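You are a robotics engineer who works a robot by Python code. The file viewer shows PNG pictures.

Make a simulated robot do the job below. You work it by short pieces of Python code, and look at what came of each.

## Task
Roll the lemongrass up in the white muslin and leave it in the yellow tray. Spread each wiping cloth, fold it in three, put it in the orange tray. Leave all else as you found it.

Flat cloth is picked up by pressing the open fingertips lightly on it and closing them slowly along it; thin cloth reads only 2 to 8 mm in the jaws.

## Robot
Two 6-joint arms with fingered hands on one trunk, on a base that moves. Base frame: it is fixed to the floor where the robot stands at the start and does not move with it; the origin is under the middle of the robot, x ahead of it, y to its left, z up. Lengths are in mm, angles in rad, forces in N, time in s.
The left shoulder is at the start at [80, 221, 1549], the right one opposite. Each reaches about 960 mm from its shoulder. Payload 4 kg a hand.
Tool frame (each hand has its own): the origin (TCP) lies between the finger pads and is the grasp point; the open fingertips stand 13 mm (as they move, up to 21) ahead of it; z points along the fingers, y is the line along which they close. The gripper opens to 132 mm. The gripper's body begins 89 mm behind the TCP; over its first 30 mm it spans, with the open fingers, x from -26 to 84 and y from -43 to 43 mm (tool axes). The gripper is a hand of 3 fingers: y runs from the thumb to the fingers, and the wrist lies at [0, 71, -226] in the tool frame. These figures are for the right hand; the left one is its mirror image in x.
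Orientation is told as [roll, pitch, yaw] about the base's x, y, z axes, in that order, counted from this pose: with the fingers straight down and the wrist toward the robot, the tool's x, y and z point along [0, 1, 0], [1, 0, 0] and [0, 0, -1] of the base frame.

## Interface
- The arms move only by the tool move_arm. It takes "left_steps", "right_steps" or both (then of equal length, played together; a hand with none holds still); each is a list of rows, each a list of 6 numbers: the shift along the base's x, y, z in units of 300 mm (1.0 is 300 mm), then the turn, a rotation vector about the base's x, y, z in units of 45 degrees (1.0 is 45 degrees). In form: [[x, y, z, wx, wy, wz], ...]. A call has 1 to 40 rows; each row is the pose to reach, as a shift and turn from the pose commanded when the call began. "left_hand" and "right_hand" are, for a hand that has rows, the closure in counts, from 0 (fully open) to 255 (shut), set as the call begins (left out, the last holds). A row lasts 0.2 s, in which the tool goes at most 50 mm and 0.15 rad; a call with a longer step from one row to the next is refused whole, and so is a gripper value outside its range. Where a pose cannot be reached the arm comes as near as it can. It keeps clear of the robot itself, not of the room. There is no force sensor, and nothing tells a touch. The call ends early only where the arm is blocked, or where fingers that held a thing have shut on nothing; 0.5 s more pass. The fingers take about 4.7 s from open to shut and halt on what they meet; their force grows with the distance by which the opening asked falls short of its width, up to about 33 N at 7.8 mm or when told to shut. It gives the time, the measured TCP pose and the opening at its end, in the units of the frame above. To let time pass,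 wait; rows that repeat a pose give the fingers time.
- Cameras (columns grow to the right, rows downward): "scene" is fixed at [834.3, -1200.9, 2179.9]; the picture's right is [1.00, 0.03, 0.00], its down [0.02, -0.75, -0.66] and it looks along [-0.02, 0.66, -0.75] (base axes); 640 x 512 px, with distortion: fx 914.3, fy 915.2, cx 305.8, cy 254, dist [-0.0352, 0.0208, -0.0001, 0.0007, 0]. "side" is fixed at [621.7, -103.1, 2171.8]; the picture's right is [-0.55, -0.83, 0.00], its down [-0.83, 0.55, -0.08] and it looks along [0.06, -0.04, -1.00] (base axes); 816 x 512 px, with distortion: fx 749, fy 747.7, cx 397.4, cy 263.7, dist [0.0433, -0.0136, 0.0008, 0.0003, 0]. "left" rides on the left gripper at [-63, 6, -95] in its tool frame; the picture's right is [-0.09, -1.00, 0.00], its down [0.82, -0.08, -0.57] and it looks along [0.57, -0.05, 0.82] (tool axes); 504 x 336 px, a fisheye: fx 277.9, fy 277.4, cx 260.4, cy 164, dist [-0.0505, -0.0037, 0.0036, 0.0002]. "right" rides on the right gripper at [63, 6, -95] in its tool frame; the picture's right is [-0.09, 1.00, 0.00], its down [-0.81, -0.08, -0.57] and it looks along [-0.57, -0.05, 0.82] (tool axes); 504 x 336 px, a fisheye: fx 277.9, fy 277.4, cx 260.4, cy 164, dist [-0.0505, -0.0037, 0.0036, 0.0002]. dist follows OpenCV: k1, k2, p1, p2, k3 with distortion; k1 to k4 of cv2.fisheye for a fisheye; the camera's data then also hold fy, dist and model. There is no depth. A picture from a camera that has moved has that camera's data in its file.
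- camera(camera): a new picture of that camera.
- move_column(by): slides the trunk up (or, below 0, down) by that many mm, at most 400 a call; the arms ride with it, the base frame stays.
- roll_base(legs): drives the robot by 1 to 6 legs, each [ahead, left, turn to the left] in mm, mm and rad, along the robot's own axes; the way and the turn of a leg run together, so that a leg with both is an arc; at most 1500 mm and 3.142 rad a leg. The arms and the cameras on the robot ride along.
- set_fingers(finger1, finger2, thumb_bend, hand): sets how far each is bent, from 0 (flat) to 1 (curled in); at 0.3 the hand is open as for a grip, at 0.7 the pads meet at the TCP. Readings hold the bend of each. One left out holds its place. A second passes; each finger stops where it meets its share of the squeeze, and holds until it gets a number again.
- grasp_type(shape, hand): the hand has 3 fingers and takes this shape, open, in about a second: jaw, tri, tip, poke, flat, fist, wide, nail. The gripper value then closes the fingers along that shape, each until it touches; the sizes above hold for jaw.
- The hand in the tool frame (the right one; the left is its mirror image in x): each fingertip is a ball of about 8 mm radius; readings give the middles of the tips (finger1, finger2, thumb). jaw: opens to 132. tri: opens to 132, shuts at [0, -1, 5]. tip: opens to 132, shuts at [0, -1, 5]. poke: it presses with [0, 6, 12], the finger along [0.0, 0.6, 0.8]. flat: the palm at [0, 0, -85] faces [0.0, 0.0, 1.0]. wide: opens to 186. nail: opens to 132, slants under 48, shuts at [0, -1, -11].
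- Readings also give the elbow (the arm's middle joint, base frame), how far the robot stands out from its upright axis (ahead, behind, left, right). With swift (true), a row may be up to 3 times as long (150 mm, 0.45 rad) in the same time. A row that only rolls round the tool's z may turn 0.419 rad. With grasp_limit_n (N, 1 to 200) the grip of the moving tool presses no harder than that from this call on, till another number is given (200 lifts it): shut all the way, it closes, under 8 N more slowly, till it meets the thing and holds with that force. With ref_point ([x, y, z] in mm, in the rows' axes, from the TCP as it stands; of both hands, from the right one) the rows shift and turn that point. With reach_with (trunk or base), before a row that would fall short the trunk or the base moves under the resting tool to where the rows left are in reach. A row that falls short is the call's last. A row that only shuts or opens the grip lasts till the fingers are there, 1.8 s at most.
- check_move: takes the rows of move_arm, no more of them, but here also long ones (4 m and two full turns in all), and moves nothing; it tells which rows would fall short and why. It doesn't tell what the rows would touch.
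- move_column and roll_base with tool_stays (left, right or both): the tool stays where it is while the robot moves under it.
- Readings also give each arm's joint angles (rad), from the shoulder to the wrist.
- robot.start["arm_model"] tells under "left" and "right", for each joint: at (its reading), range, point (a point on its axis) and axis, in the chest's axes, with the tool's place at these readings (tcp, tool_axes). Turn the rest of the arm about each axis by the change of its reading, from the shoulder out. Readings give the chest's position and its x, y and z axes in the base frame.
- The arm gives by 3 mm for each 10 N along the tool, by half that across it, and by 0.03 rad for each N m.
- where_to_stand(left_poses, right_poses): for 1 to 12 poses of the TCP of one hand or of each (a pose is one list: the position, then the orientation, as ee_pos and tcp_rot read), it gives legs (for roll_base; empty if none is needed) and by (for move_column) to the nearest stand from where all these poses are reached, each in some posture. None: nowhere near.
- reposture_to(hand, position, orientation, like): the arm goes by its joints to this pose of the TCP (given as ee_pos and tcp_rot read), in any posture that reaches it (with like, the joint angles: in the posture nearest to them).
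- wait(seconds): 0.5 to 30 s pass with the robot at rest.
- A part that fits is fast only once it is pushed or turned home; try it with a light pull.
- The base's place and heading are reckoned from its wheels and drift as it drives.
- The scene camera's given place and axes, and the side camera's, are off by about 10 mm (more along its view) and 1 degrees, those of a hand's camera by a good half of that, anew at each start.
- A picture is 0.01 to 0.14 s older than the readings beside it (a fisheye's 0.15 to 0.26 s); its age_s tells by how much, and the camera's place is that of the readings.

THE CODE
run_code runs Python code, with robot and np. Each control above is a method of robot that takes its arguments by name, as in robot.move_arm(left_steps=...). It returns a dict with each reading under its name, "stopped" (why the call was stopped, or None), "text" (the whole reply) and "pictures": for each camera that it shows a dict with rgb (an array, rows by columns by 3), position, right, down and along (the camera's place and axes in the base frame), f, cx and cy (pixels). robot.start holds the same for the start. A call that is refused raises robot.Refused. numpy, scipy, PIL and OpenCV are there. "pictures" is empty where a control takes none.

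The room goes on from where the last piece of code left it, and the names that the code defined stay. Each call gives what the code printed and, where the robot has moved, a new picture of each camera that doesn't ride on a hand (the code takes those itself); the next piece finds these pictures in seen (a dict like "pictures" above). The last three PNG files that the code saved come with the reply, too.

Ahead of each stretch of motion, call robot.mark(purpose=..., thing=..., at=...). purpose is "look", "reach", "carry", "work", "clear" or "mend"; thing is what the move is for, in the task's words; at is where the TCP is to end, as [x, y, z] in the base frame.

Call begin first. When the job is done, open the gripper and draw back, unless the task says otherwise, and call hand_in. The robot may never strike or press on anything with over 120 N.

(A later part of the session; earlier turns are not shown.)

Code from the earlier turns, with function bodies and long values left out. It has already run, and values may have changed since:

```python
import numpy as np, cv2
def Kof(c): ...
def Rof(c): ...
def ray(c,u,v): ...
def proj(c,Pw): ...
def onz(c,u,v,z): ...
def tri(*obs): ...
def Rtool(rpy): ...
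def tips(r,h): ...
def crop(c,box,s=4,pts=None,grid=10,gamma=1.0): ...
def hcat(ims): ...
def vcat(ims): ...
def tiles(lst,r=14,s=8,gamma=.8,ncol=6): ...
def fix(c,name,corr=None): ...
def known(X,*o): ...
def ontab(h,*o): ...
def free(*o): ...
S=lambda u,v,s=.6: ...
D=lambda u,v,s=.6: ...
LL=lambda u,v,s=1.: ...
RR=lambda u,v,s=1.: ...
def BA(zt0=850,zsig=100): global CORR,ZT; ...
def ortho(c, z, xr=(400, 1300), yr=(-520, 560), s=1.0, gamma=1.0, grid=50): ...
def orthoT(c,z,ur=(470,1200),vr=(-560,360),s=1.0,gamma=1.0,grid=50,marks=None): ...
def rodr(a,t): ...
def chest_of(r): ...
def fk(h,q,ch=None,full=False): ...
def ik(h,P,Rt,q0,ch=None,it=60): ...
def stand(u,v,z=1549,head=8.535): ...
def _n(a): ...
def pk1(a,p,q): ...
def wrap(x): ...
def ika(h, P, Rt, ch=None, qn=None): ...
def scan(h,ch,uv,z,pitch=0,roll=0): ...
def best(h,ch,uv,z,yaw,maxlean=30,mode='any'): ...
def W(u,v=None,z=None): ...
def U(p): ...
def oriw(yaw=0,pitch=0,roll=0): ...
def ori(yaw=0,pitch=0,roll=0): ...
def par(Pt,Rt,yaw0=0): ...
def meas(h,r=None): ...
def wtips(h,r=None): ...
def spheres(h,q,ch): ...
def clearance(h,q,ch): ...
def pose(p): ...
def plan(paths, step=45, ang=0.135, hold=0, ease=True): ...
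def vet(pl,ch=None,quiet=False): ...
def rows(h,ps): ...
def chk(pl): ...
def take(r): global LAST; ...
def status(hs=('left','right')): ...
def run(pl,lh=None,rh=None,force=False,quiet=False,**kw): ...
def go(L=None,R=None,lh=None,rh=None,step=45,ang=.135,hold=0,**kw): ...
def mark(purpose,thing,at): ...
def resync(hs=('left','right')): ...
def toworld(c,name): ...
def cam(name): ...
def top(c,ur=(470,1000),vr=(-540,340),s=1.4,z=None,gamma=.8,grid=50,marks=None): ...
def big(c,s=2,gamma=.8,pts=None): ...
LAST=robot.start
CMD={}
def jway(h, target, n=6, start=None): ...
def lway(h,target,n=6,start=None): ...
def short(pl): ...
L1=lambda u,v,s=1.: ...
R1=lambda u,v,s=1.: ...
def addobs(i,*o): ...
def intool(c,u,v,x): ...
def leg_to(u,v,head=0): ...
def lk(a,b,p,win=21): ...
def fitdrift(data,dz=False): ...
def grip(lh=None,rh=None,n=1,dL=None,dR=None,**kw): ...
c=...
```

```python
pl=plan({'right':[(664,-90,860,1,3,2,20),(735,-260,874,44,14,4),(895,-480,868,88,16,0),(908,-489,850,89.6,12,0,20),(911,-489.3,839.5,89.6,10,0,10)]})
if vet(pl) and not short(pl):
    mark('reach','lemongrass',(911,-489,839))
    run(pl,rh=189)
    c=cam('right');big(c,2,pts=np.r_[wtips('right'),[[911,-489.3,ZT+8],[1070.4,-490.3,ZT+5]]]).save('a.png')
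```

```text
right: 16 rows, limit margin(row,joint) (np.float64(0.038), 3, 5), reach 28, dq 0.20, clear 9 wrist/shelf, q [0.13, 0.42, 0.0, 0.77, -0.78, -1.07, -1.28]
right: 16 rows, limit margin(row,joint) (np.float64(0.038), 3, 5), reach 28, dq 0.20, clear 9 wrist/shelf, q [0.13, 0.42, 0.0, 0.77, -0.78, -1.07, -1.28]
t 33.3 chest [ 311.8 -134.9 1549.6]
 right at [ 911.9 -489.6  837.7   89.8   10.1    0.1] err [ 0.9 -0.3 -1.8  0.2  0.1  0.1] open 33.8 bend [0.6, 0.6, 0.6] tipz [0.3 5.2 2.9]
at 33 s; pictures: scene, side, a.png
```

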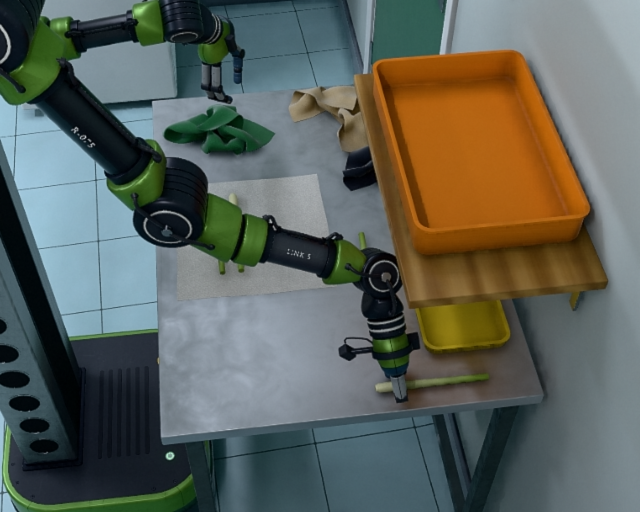

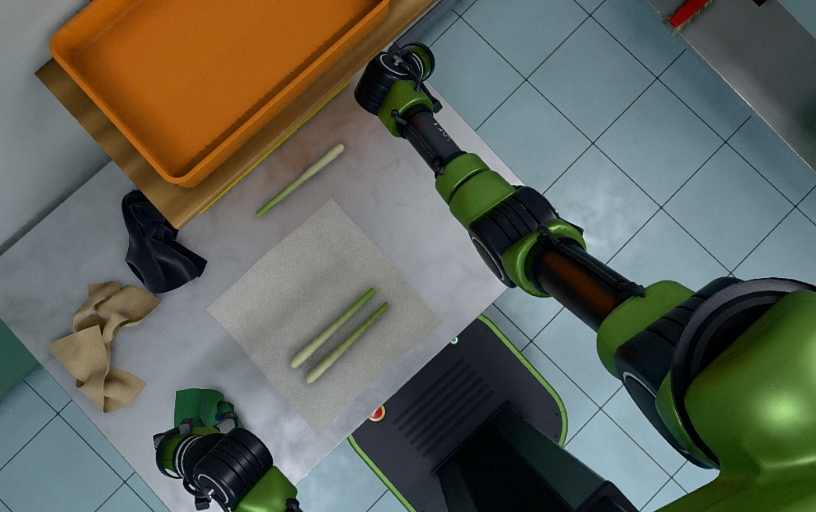

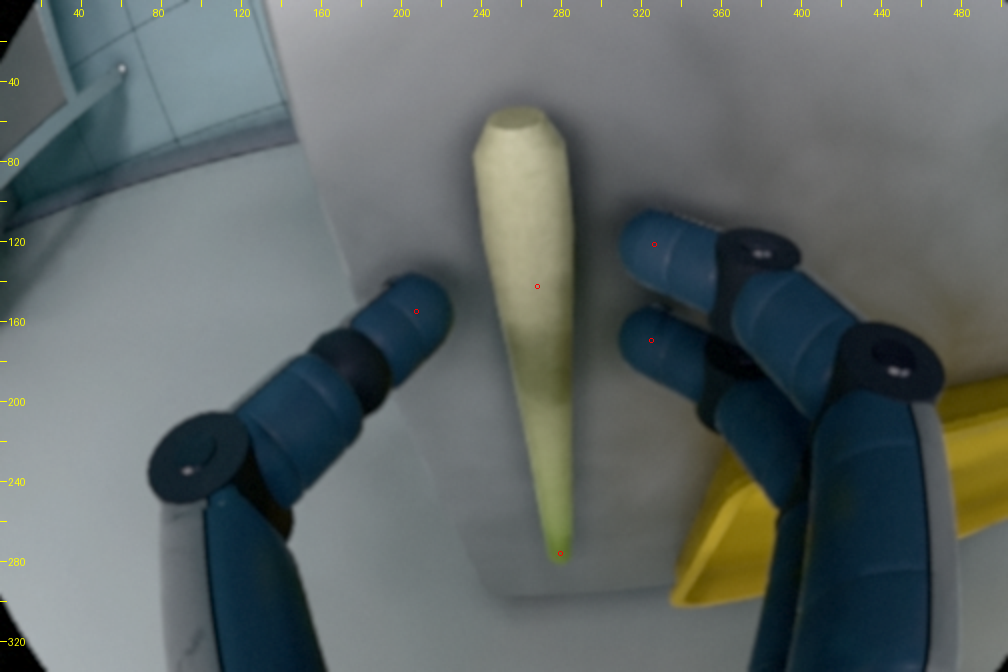

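```python
r=grip(rh=255,grasp_limit_n=14)
def ln(y,a=10): return (y,a*np.cos(np.radians(y-90)),a*np.sin(np.radians(y-90)))
if LAST['right_opening']>8:
    mark('carry','lemongrass',(645,-163,853))
    go(R=[(896,-488,857,90,13,0,15),(820,-470,885,*ln(100,11)),(715,-310,895,*ln(140)),(648,-170,875,*ln(177)),(644.5,-163,858,*ln(180),15)])
    c=cam('right');big(c,2,pts=wtips('right')).save('a.png')
```

```text
t 35.2
 right at [ 912.3 -489.4  837.8   89.7   10.1    0.1] err [ 1.3 -0.1 -1.7  0.1  0.1  0.1] open 11.3 bend [0.67, 0.68, 0.66] tipz [0.3 6.2 5.2]
right: 15 rows, limit margin(row,joint) (np.float64(0.733), 10, 3), reach 48, dq 0.23, clear 11 wrist/shelf, q [-0.69, -0.33, 0.0, 1.71, -0.45, -0.77, -2.17]
t 38.8 chest [ 310.4 -134.5 1549.6]
 right at [ 645.7 -163.2  856.9  179.8    0.2   10.1] err [ 1.2 -0.2 -1.1 -0.2  0.2  0.1] open 10.6 bend [0.67, 0.68, 0.66] tipz [19.8 24.9 24.4]
at 39 s; pictures: scene, side, a.png
```

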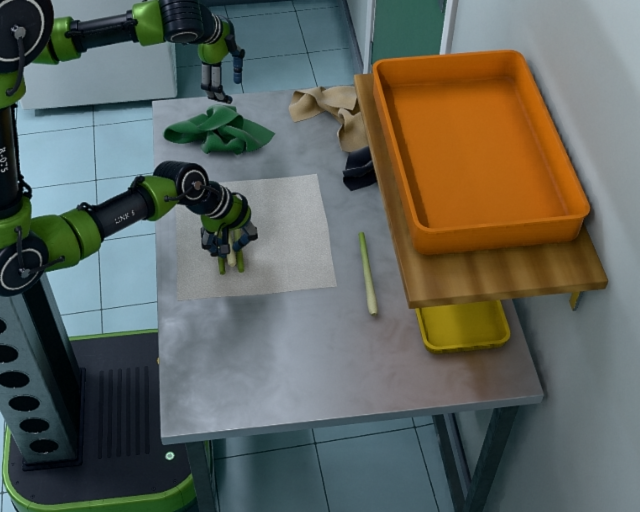

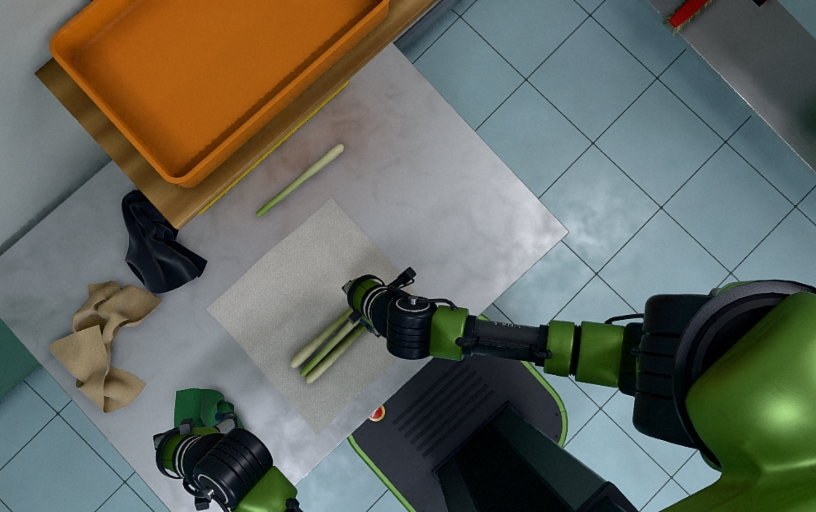

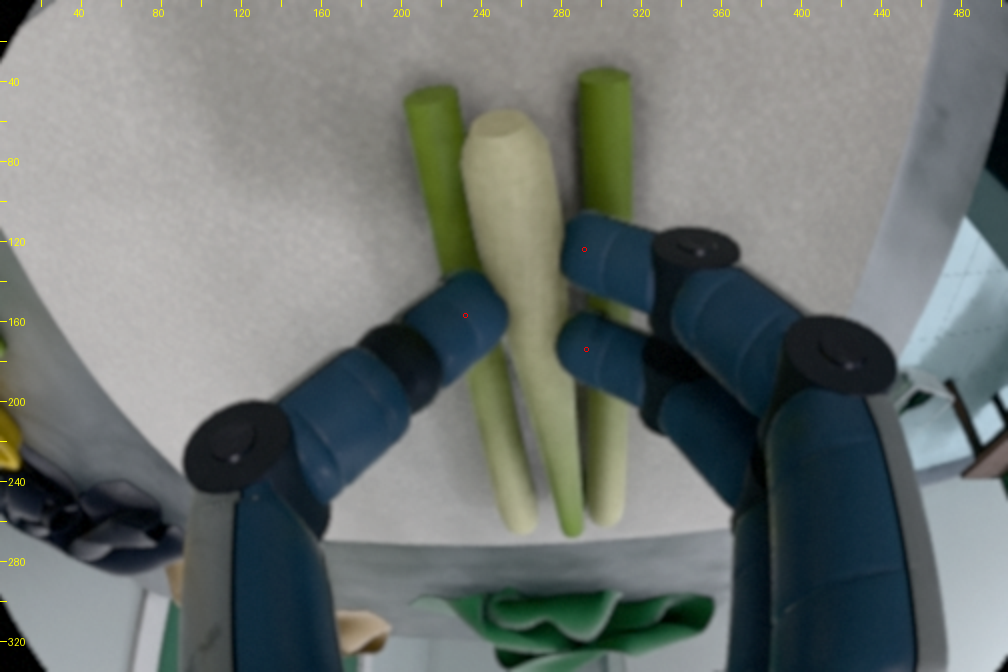

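```python
go(R=[(645,-163,851.5,178.5,0,10)])
mark('clear','lemongrass',(645,-163,870))
grip(rh=205)
mark('reach','lemongrass',(900,-248,837))
go(R=[(655,-168,872,178.5,0,8,20),(790,-215,885,177,3,3),(892,-246,862,176.6,2,0),(899.5,-247.7,848,176.6,0,0,20),(899.5,-247.7,837.7,176.6,0,0,10)],rh=189)
c=cam('right');big(c,2,pts=np.r_[wtips('right'),[[900.5,-247.7,ZT+7],[907.3,-133,ZT+5]]]).save('a.png')
top(cam('side'),(500,900),(-300,100),2,z=ZT+7).save('b.png')
```

```text
right: 1 rows, limit margin(row,joint) (np.float64(0.83), 0, 1), reach 186, dq 0.00, clear 98 palm/table, q [-0.69, -0.32, 0.0, 1.68, -0.47, -0.77, -2.13]
t 39.6 chest [ 310.7 -134.4 1549.6]
 right at [ 646.  -163.2  850.3  178.7   -0.2   10.1] err [ 1.  -0.2 -1.2  0.2 -0.2  0.1] open 10.6 bend [0.67, 0.68, 0.66] tipz [13.3 18.4 16.2]
t 41.2
 right at [ 645.8 -163.1  850.5  178.8   -0.2   10.1] err [ 0.8 -0.1 -1.   0.3 -0.2  0.1] open 30.1 bend [0.62, 0.62, 0.6] tipz [12.6 17.8 16.3]
right: 9 rows, limit margin(row,joint) (np.float64(0.356), 7, 6), reach 52, dq 0.20, clear 30 wrist/shelf, q [-0.25, 0.29, 0.0, 0.98, -0.34, -0.62, -2.63]
t 43.5 chest [ 311.7 -134.2 1549.6]
 right at [ 900.1 -248.1  836.4  176.5   -0.2    0. ] err [ 0.6 -0.4 -1.3 -0.1 -0.2  0. ] open 32.7 bend [0.6, 0.6, 0.6] tipz [0.9 1.2 1.2]
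at 44 s; pictures: scene, side, a.png, b.png
```

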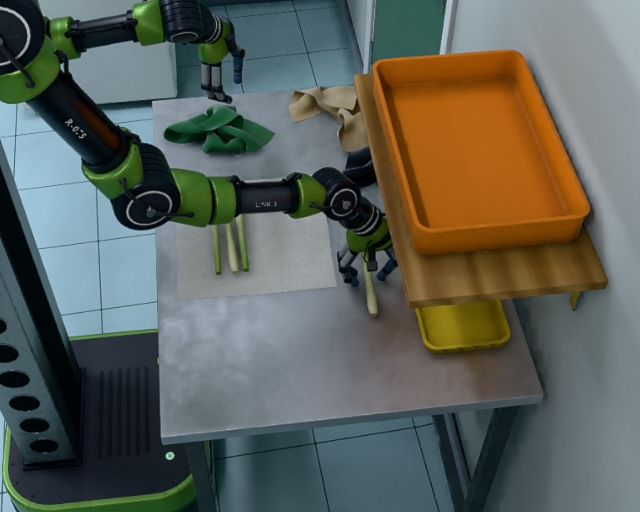

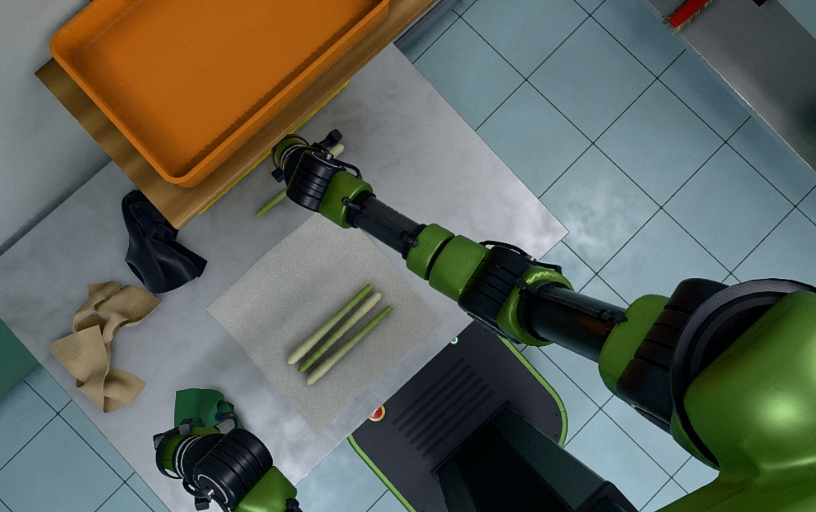

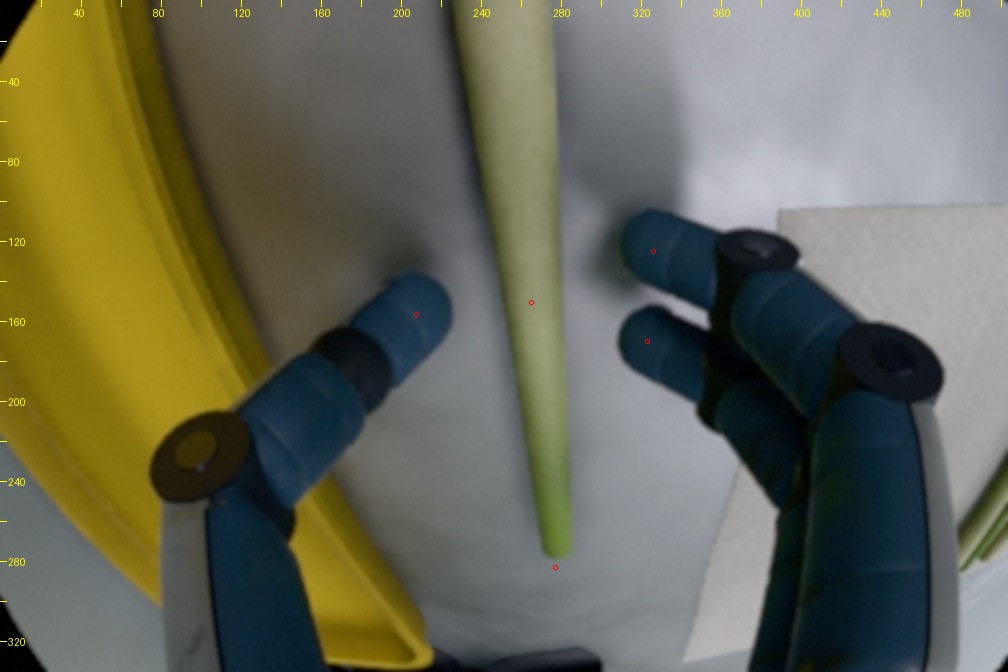

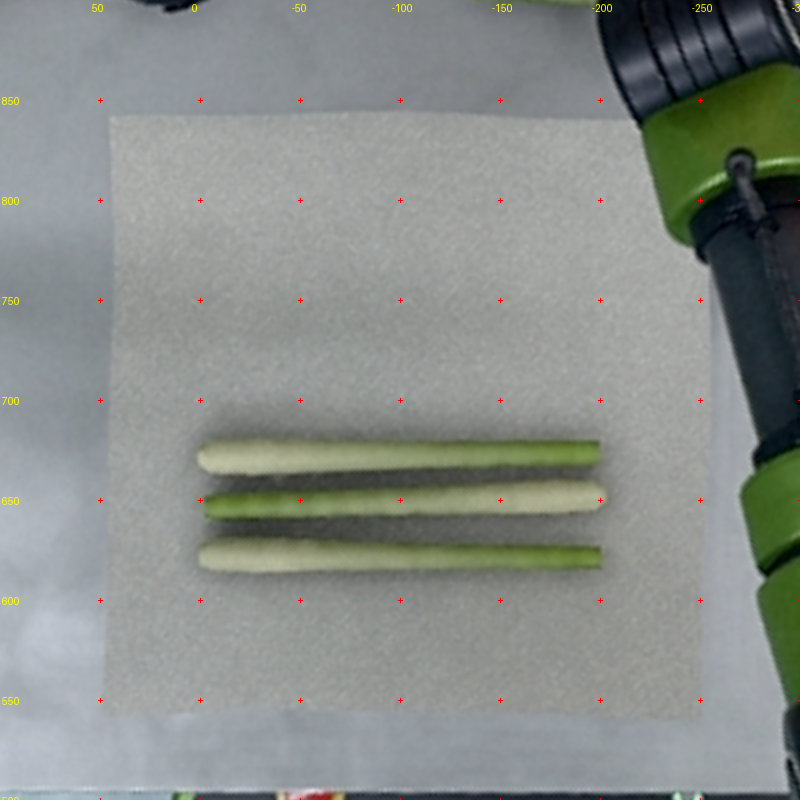

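```python
r=grip(rh=255,grasp_limit_n=10)
if LAST['right_opening']>8:
    mark('carry','lemongrass',(661,-116,854))
    go(R=[(890,-245,860,177,2,0,18),(770,-175,880,178,2,0),(668,-119,870,179.5,0,0),(661,-116,854,179.5,0,0,12)])
    c=cam('right');big(c,2,pts=wtips('right')).save('a.png')
    grip(rh=205)
    c=cam('right');big(c,2,pts=wtips('right')).save('b.png')
```

```text
t 45.1
 right at [ 900.3 -248.   836.1  176.5   -0.1    0. ] err [ 0.8 -0.3 -1.6 -0.1 -0.1  0. ] open 12.0 bend [0.67, 0.67, 0.67] tipz [1.9 0.6 2.5]
right: 9 rows, limit margin(row,joint) (np.float64(0.361), 0, 6), reach 71, dq 0.15, clear 35 wrist/shelf, q [-0.87, -0.15, 0.0, 1.55, -0.62, -1.01, -2.03]
t 47.5 chest [ 310.8 -134.2 1549.6]
 right at [ 661.8 -116.3  852.9  179.5   -0.    -0.2] err [ 0.8 -0.3 -1.1 -0.  -0.  -0.2] open 12.0 bend [0.67, 0.67, 0.67] tipz [18.7 17.3 19.3]
t 48.8
 right at [ 661.9 -116.3  853.1  179.6   -0.    -0.1] err [ 0.9 -0.3 -0.9  0.1 -0.  -0.1] open 26.2 bend [0.62, 0.63, 0.62] tipz [18.4 18.1 19.3]
at 49 s; pictures: scene, side, a.png, b.png
```

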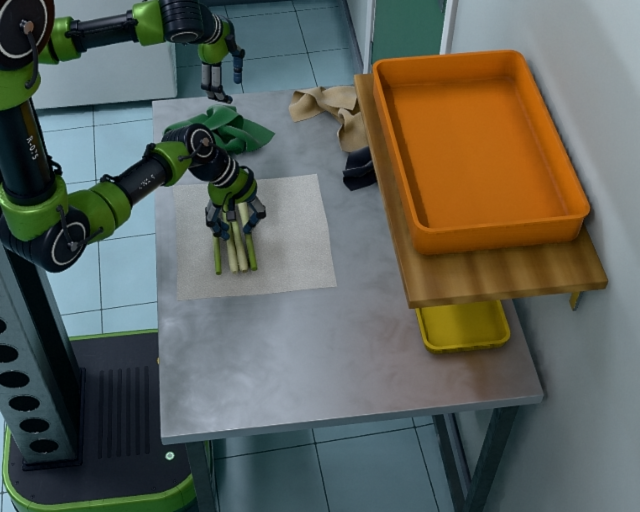

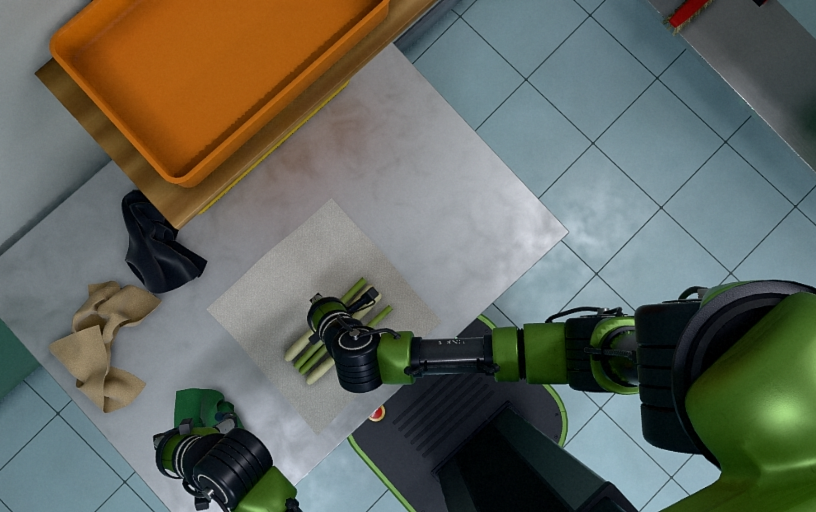

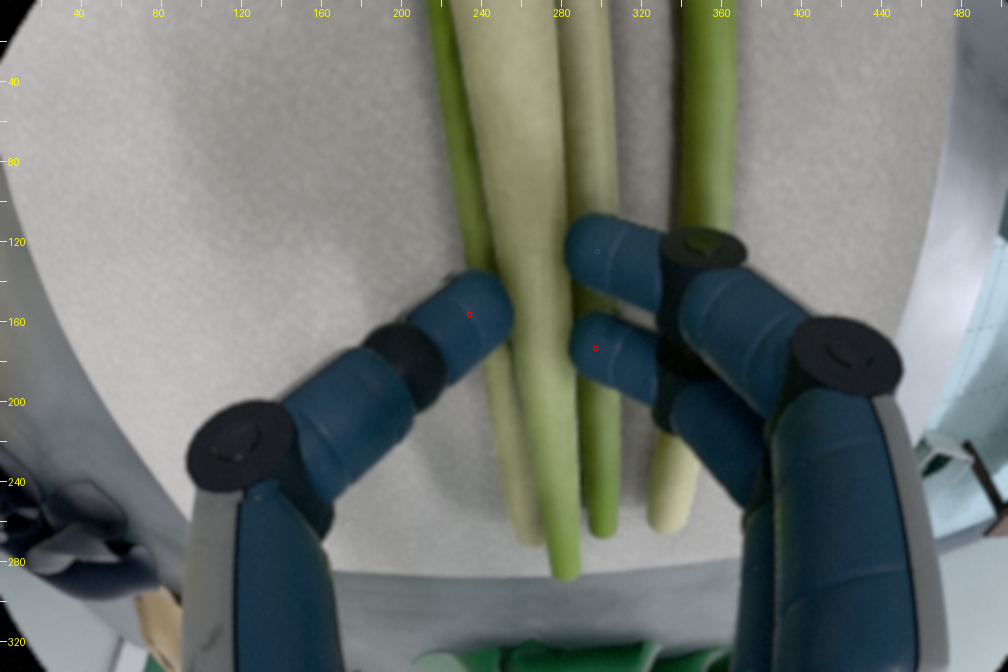

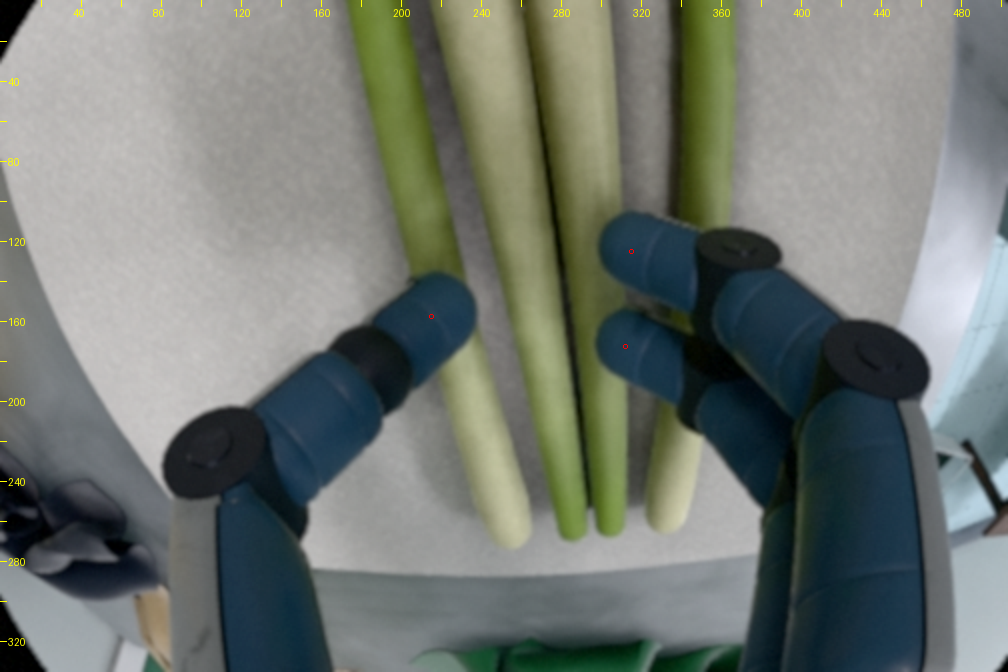

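```python
cnt=lambda o:int(round(255*(1-o/132)))
pl=plan({'right':[(655,-122,872,176,0,0,20),(590,-210,872,142,0,0),(572,-223,852,135,0,0,20),(571.7,-223,842,135,0,0,10)],
'left':[(665,125,970,-127,8,0),(590,40,890,-134,2,0),(575,21,854,-135,0,0),(574,21,842,-135,0,0)]})
ok=vet(pl)
sv=dict(CMD)
CMD.update({h:p[-1] for h,p in pl.items()})
vet(plan({'right':[(585,-211,836,135,0,0),(615,-211,880,135,-10,0),(660,-211,868,135,-30,0),(705,-211,846,135,-45,0)],'left':[(586,9,836,-135,0,0),(615,9,880,-135,-10,0),(660,9,868,-135,-30,0),(705,9,846,-135,-45,0)]}))
CMD.update(sv)
print(short(plan({'right':[(590,-210,872,142,0,0),(585,-211,836,135,0,0),(615,-211,880,135,-10,0),(705,-211,846,135,-45,0)],'left':[(590,40,890,-134,2,0),(586,9,836,-135,0,0),(615,9,880,-135,-10,0),(705,9,846,-135,-45,0)]})))
if ok and not short(pl):
    mark('reach','white muslin',(572,-223,835))
    run(pl,lh=185,rh=185)
    cl,cr=cam('left'),cam('right')
    big(cl,2,pts=wtips('left')).save('a.png');big(cr,2,pts=wtips('right')).save('b.png')
    hcat([top(cl,(500,720),(-80,100),3,marks=wtips('left')),top(cr,(500,720),(-300,-120),3,marks=wtips('right'))]).save('c.png')
```

```text
right: 10 rows, limit margin(row,joint) (np.float64(0.505), 7, 5), reach 168, dq 0.12, clear 90 palm/table, q [-0.93, -0.36, 0.0, 1.69, -0.69, -1.48, -1.31]
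left: 10 rows, limit margin(row,joint) (np.float64(0.427), 0, 3), reach 206, dq 0.11, clear 90 palm/table, q [-0.7, -0.48, 0.0, 1.76, -0.73, -1.3, -1.45]
arm-arm 28
right: 7 rows, limit margin(row,joint) (np.float64(0.362), 4, 5), reach 18, dq 0.42, clear 53 wrist/shelf, q [-0.41, 0.45, 0.0, 0.66, -0.33, -1.53, -2.05]
left: 7 rows, limit margin(row,joint) (np.float64(0.405), 5, 5), reach 34, dq 0.36, clear 60 wrist/shelf, q [-0.28, 0.34, 0.0, 0.83, -0.39, -1.54, -2.18]
arm-arm -17
False
right: 10 rows, limit margin(row,joint) (np.float64(0.505), 7, 5), reach 168, dq 0.12, clear 90 palm/table, q [-0.93, -0.36, 0.0, 1.69, -0.69, -1.48, -1.31]
left: 10 rows, limit margin(row,joint) (np.float64(0.427), 0, 3), reach 206, dq 0.11, clear 90 palm/table, q [-0.7, -0.48, 0.0, 1.76, -0.73, -1.3, -1.45]
arm-arm 28
t 52.0 chest [ 310.2 -134.5 1549.6]
 right at [ 572.8 -222.9  840.6  134.9    0.2    0.2] err [ 1.1  0.1 -1.4 -0.1  0.2  0.2] open 37.0 bend [0.59, 0.59, 0.58] tipz [5.9 5.7 6.7]
 left at [ 575.2   21.3  841.8 -135.     0.2    0.2] err [ 1.2  0.3 -0.2 -0.   0.2  0.2] open 36.6 bend [0.59, 0.59, 0.59] tipz [7.  5.8 8.8]
at 52 s; pictures: scene, side, a.png, b.png, c.png
```

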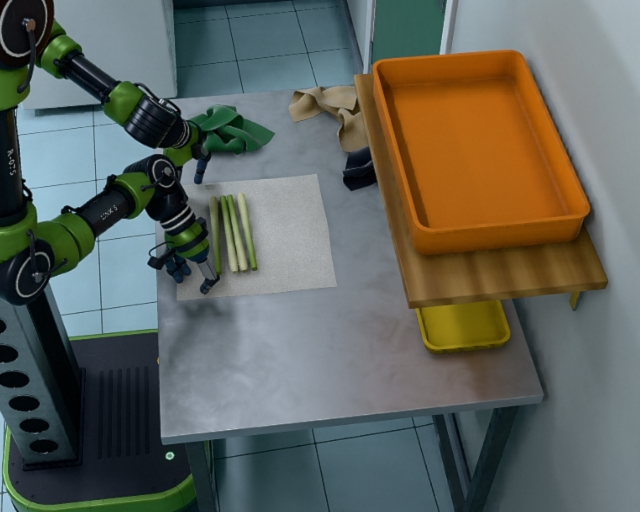

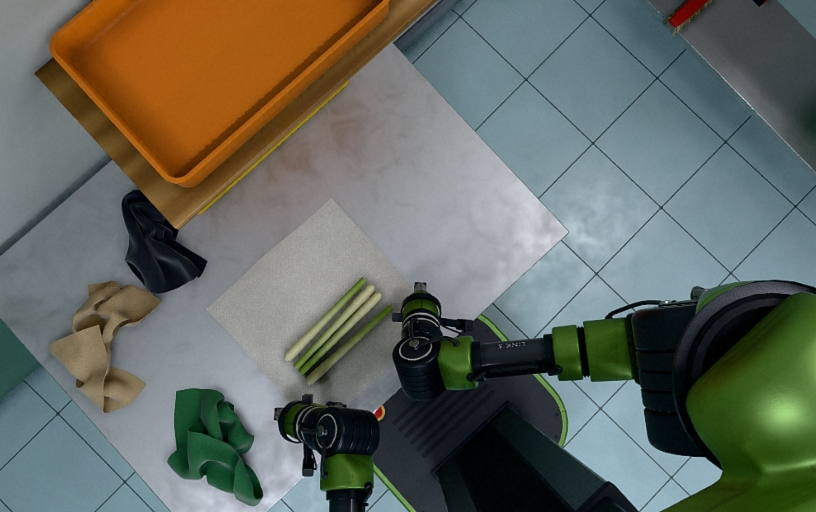

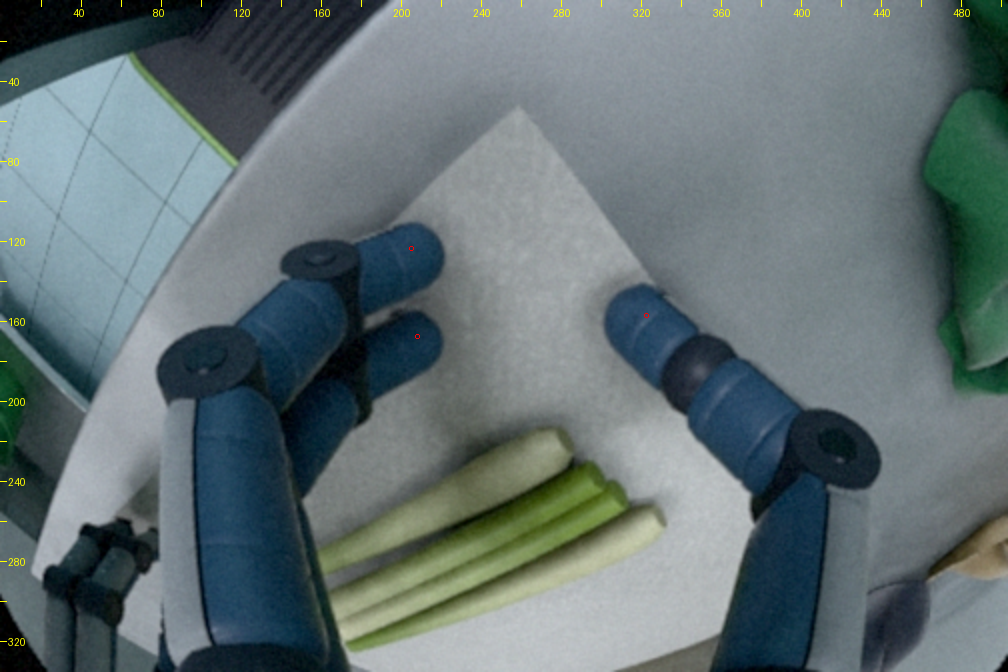

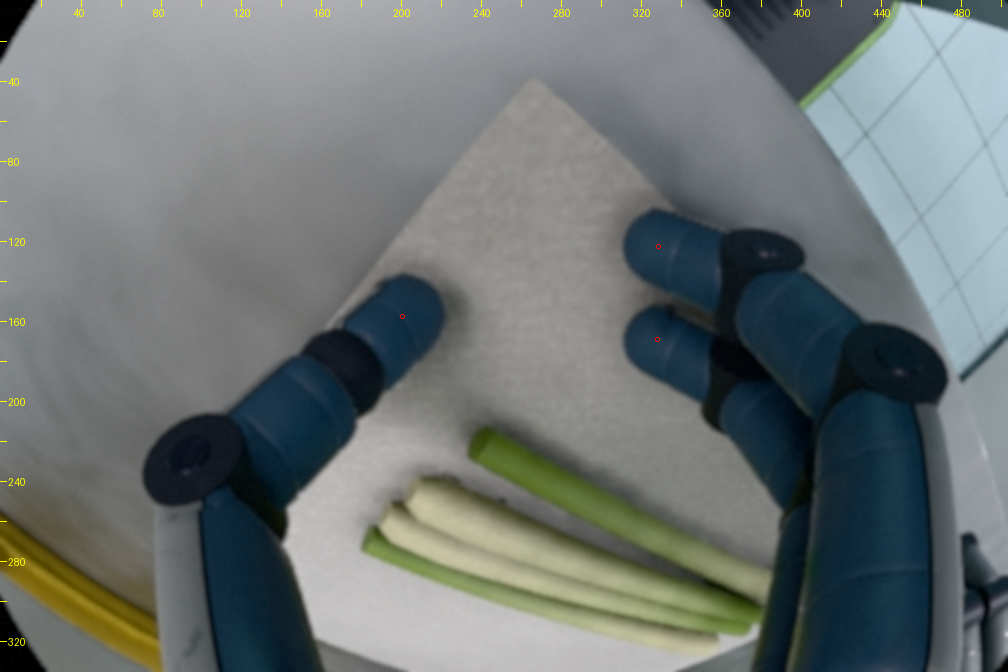

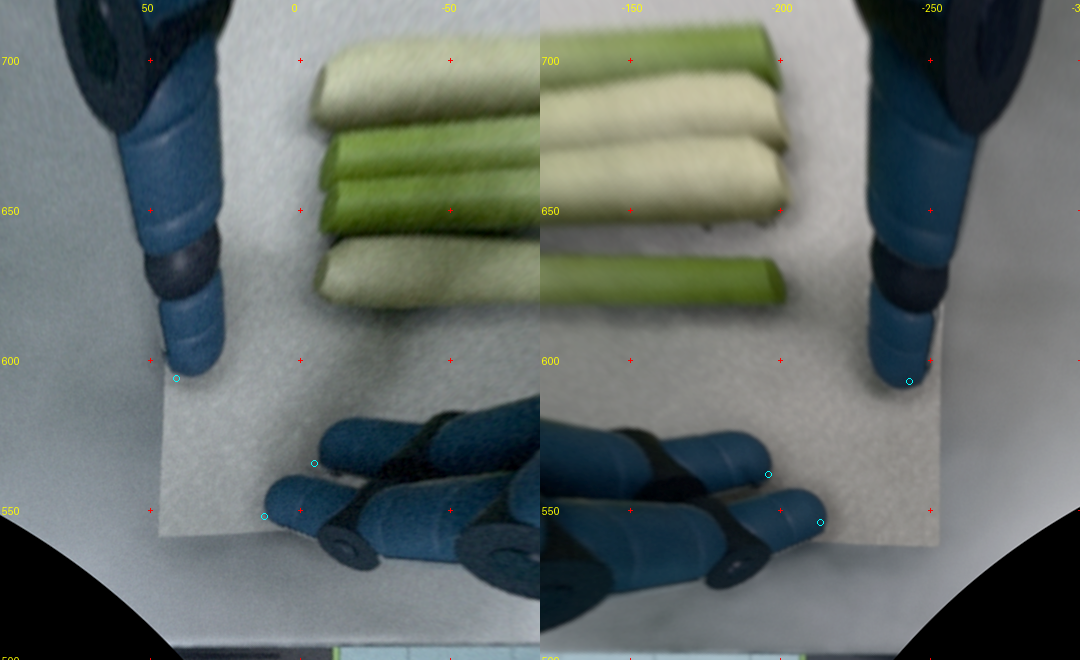

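```python
go(L=[(573.5,18,834,-135,0,0)],R=[(571,-224,835.2,135,0,0)],step=5)
print(LAST['left_fingertips'],LAST['right_fingertips'])
cl,cr=cam('left'),cam('right')
hcat([crop(cl,(130,30,400,250),2.5 and 2),crop(cr,(130,30,400,250),2)]).save('a.png')
```

```text
left: 2 rows, limit margin(row,joint) (np.float64(0.682), 0, 1), reach 198, dq 0.02, clear 82 palm/table, q [-0.71, -0.46, 0.0, 1.73, -0.73, -1.3, -1.43]
right: 2 rows, limit margin(row,joint) (np.float64(0.538), 0, 5), reach 182, dq 0.01, clear 83 palm/table, q [-0.93, -0.35, 0.0, 1.66, -0.69, -1.46, -1.3]
arm-arm 27
t 52.8 chest [ 309.7 -134.4 1549.8]
 left at [ 574.8   18.2  835.  -135.     0.2    0.2] err [ 1.3  0.2  1.  -0.   0.2  0.2] open 36.8 bend [0.59, 0.59, 0.59] tipz [ 0.2 -1.   2. ]
 right at [ 572.2 -223.6  835.1  134.9    0.1    0.3] err [ 1.2  0.4 -0.1 -0.1  0.1  0.3] open 37.3 bend [0.59, 0.59, 0.58] tipz [0.4 0.2 1.2]
[[-12.6, 26.3, 4.8], [11.7, 25.2, 6.0], [-0.8, -27.4, 3.2]] [[12.3, 25.6, 4.8], [-11.2, 26.6, 5.1], [0.1, -28.7, 4.0]]
at 53 s; pictures: scene, side, a.png
```

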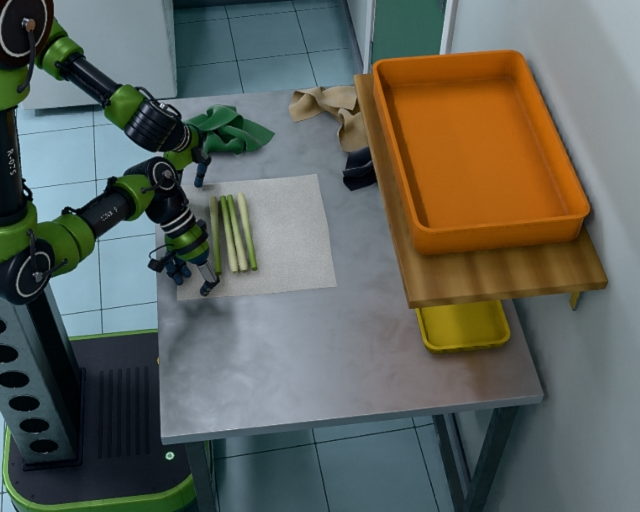

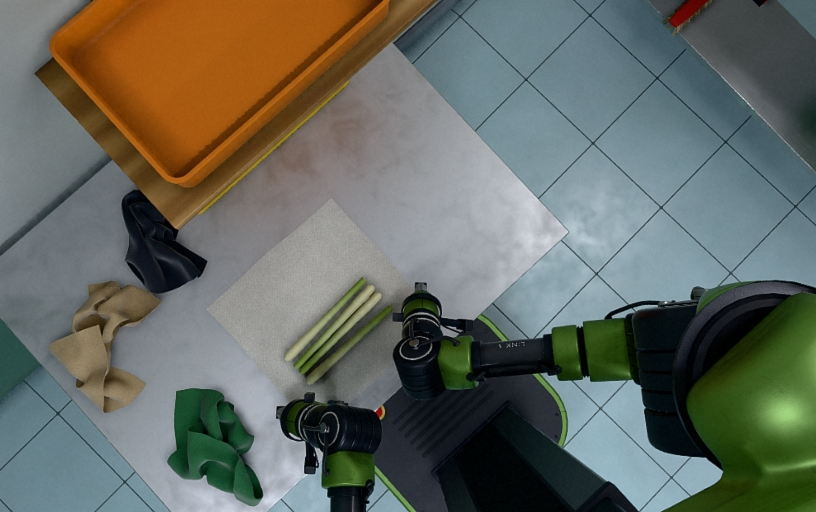

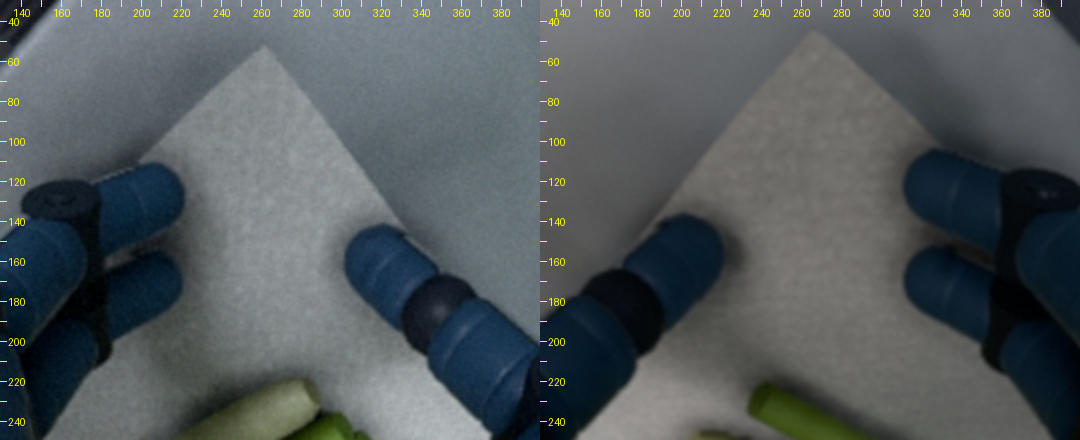

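```python
mark('work','white muslin',(583,-212,835))
grip(lh=255,rh=255,n=7,dL=[11,-11,-.5],dR=[11,11,-.5],grasp_limit_n=20)
cl,cr=cam('left'),cam('right')
big(cl,2).save('a.png');big(cr,2).save('b.png')
```

```text
t 54.7
 left at [ 586.3    6.5  835.4 -135.     0.2   -0.1] err [ 1.8 -0.5  1.9 -0.   0.2 -0.1] open 0.0 bend [0.7, 0.71, 0.7] tipz [-1.1 -0.2  1.5]
 right at [ 583.5 -211.6  835.3  135.     0.3    0.4] err [ 1.5  1.4  0.6 -0.   0.3  0.4] open 0.0 bend [0.7, 0.71, 0.7] tipz [-0.1 -0.6  1.6]
at 55 s; pictures: scene, side, a.png, b.png
```

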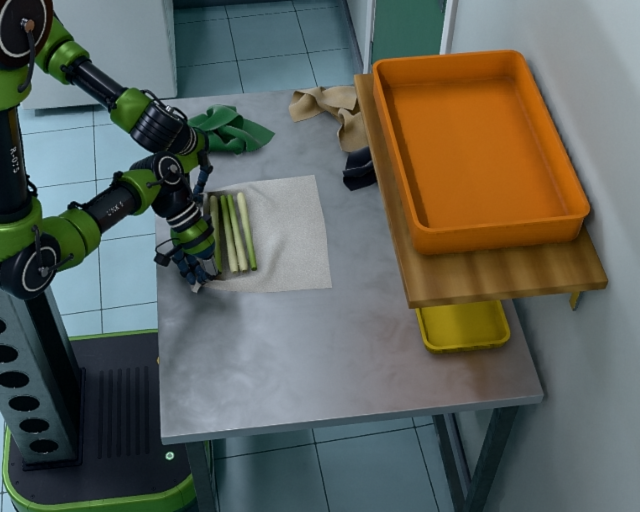

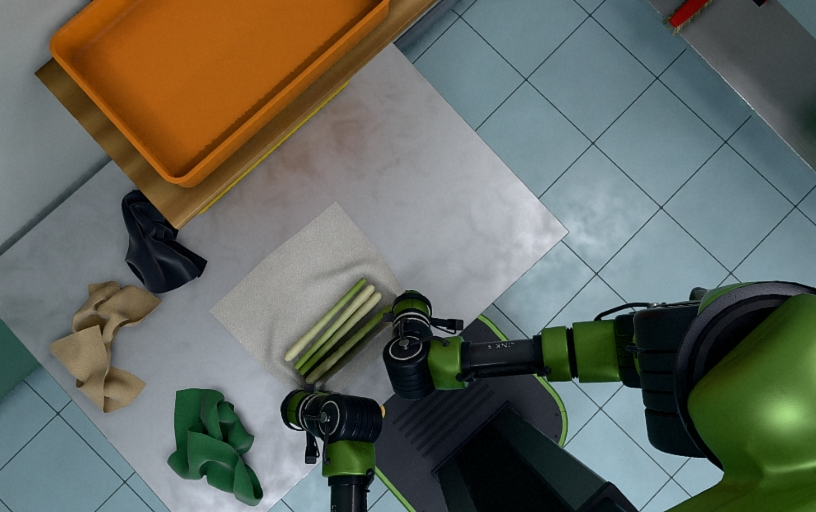

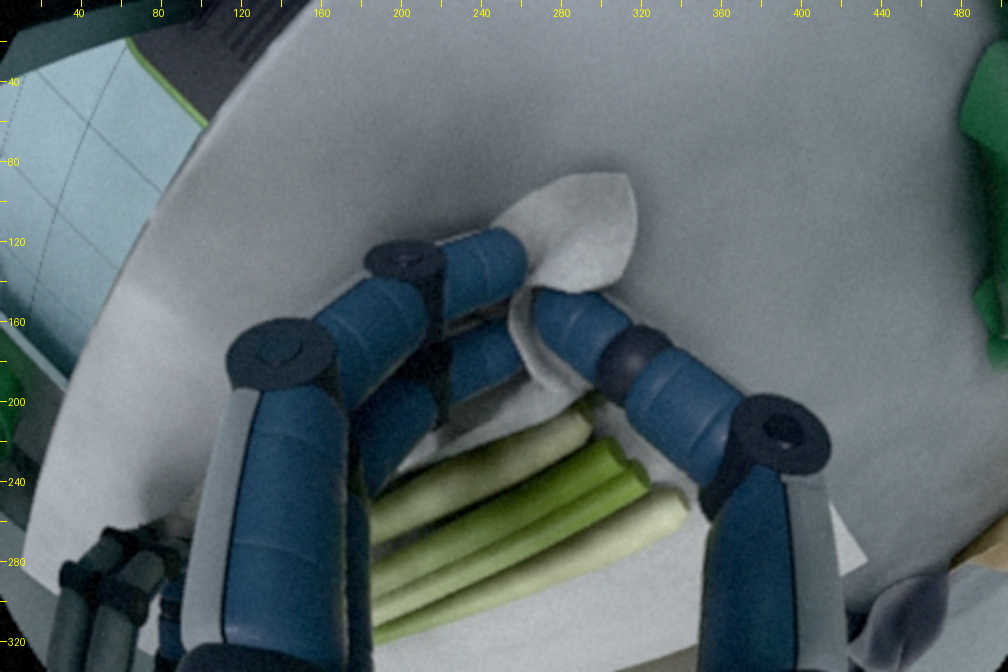

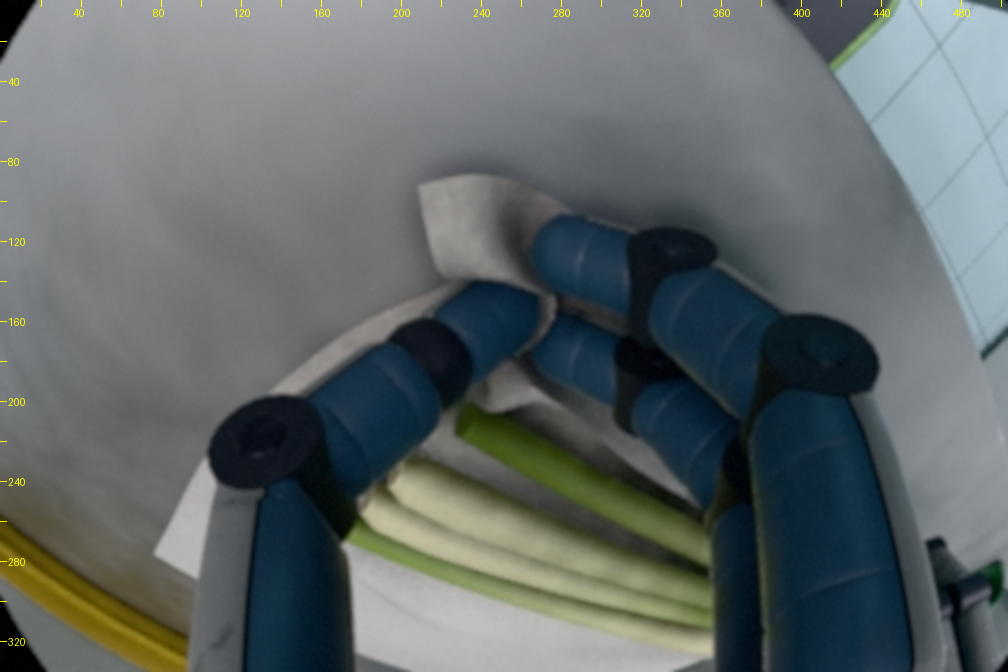

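```python
mark('work','white muslin',(705,-215,846))
pl=plan({'left':[(590,9,852,-135,-3,-2),(625,11,872,-137,-15,-6)],'right':[(589,-214,853,135,-3,2),(624,-216,873,137,-15,6)]},step=14)
if not short(pl):
    run(pl,force=True)
    cl,cr=cam('left'),cam('right')
    big(cl,2).save('a.png');big(cr,2).save('b.png')
    hcat([crop(cam('scene'),(140,140,360,330),3),crop(cam('side'),(190,190,450,440),3)]).save('c.png')
```

```text
left: 5 rows, limit margin(row,joint) (np.float64(0.629), 4, 5), reach 203, dq 0.13, clear 93 palm/table, q [-0.38, -0.28, 0.0, 1.75, -0.44, -1.38, -1.98]
right: 5 rows, limit margin(row,joint) (np.float64(0.532), 4, 5), reach 186, dq 0.11, clear 95 palm/table, q [-0.58, -0.21, 0.0, 1.69, -0.44, -1.48, -1.81]
arm-arm 12
t 56.8 chest [ 311.3 -134.6 1549.6]
 left at [ 627.    10.7  872.1 -137.1  -14.9   -6.1] err [ 2.  -0.3  0.1 -0.1  0.1 -0.1] open 0.0 bend [0.71, 0.71, 0.7] tipz [40.  35.7 36.6]
 right at [ 625.7 -216.3  871.9  137.   -15.2    6. ] err [ 1.7 -0.3 -1.1 -0.  -0.2  0. ] open 0.0 bend [0.71, 0.71, 0.7] tipz [39.5 36.1 36.4]
at 58 s; pictures: scene, side, a.png, b.png, c.png
```

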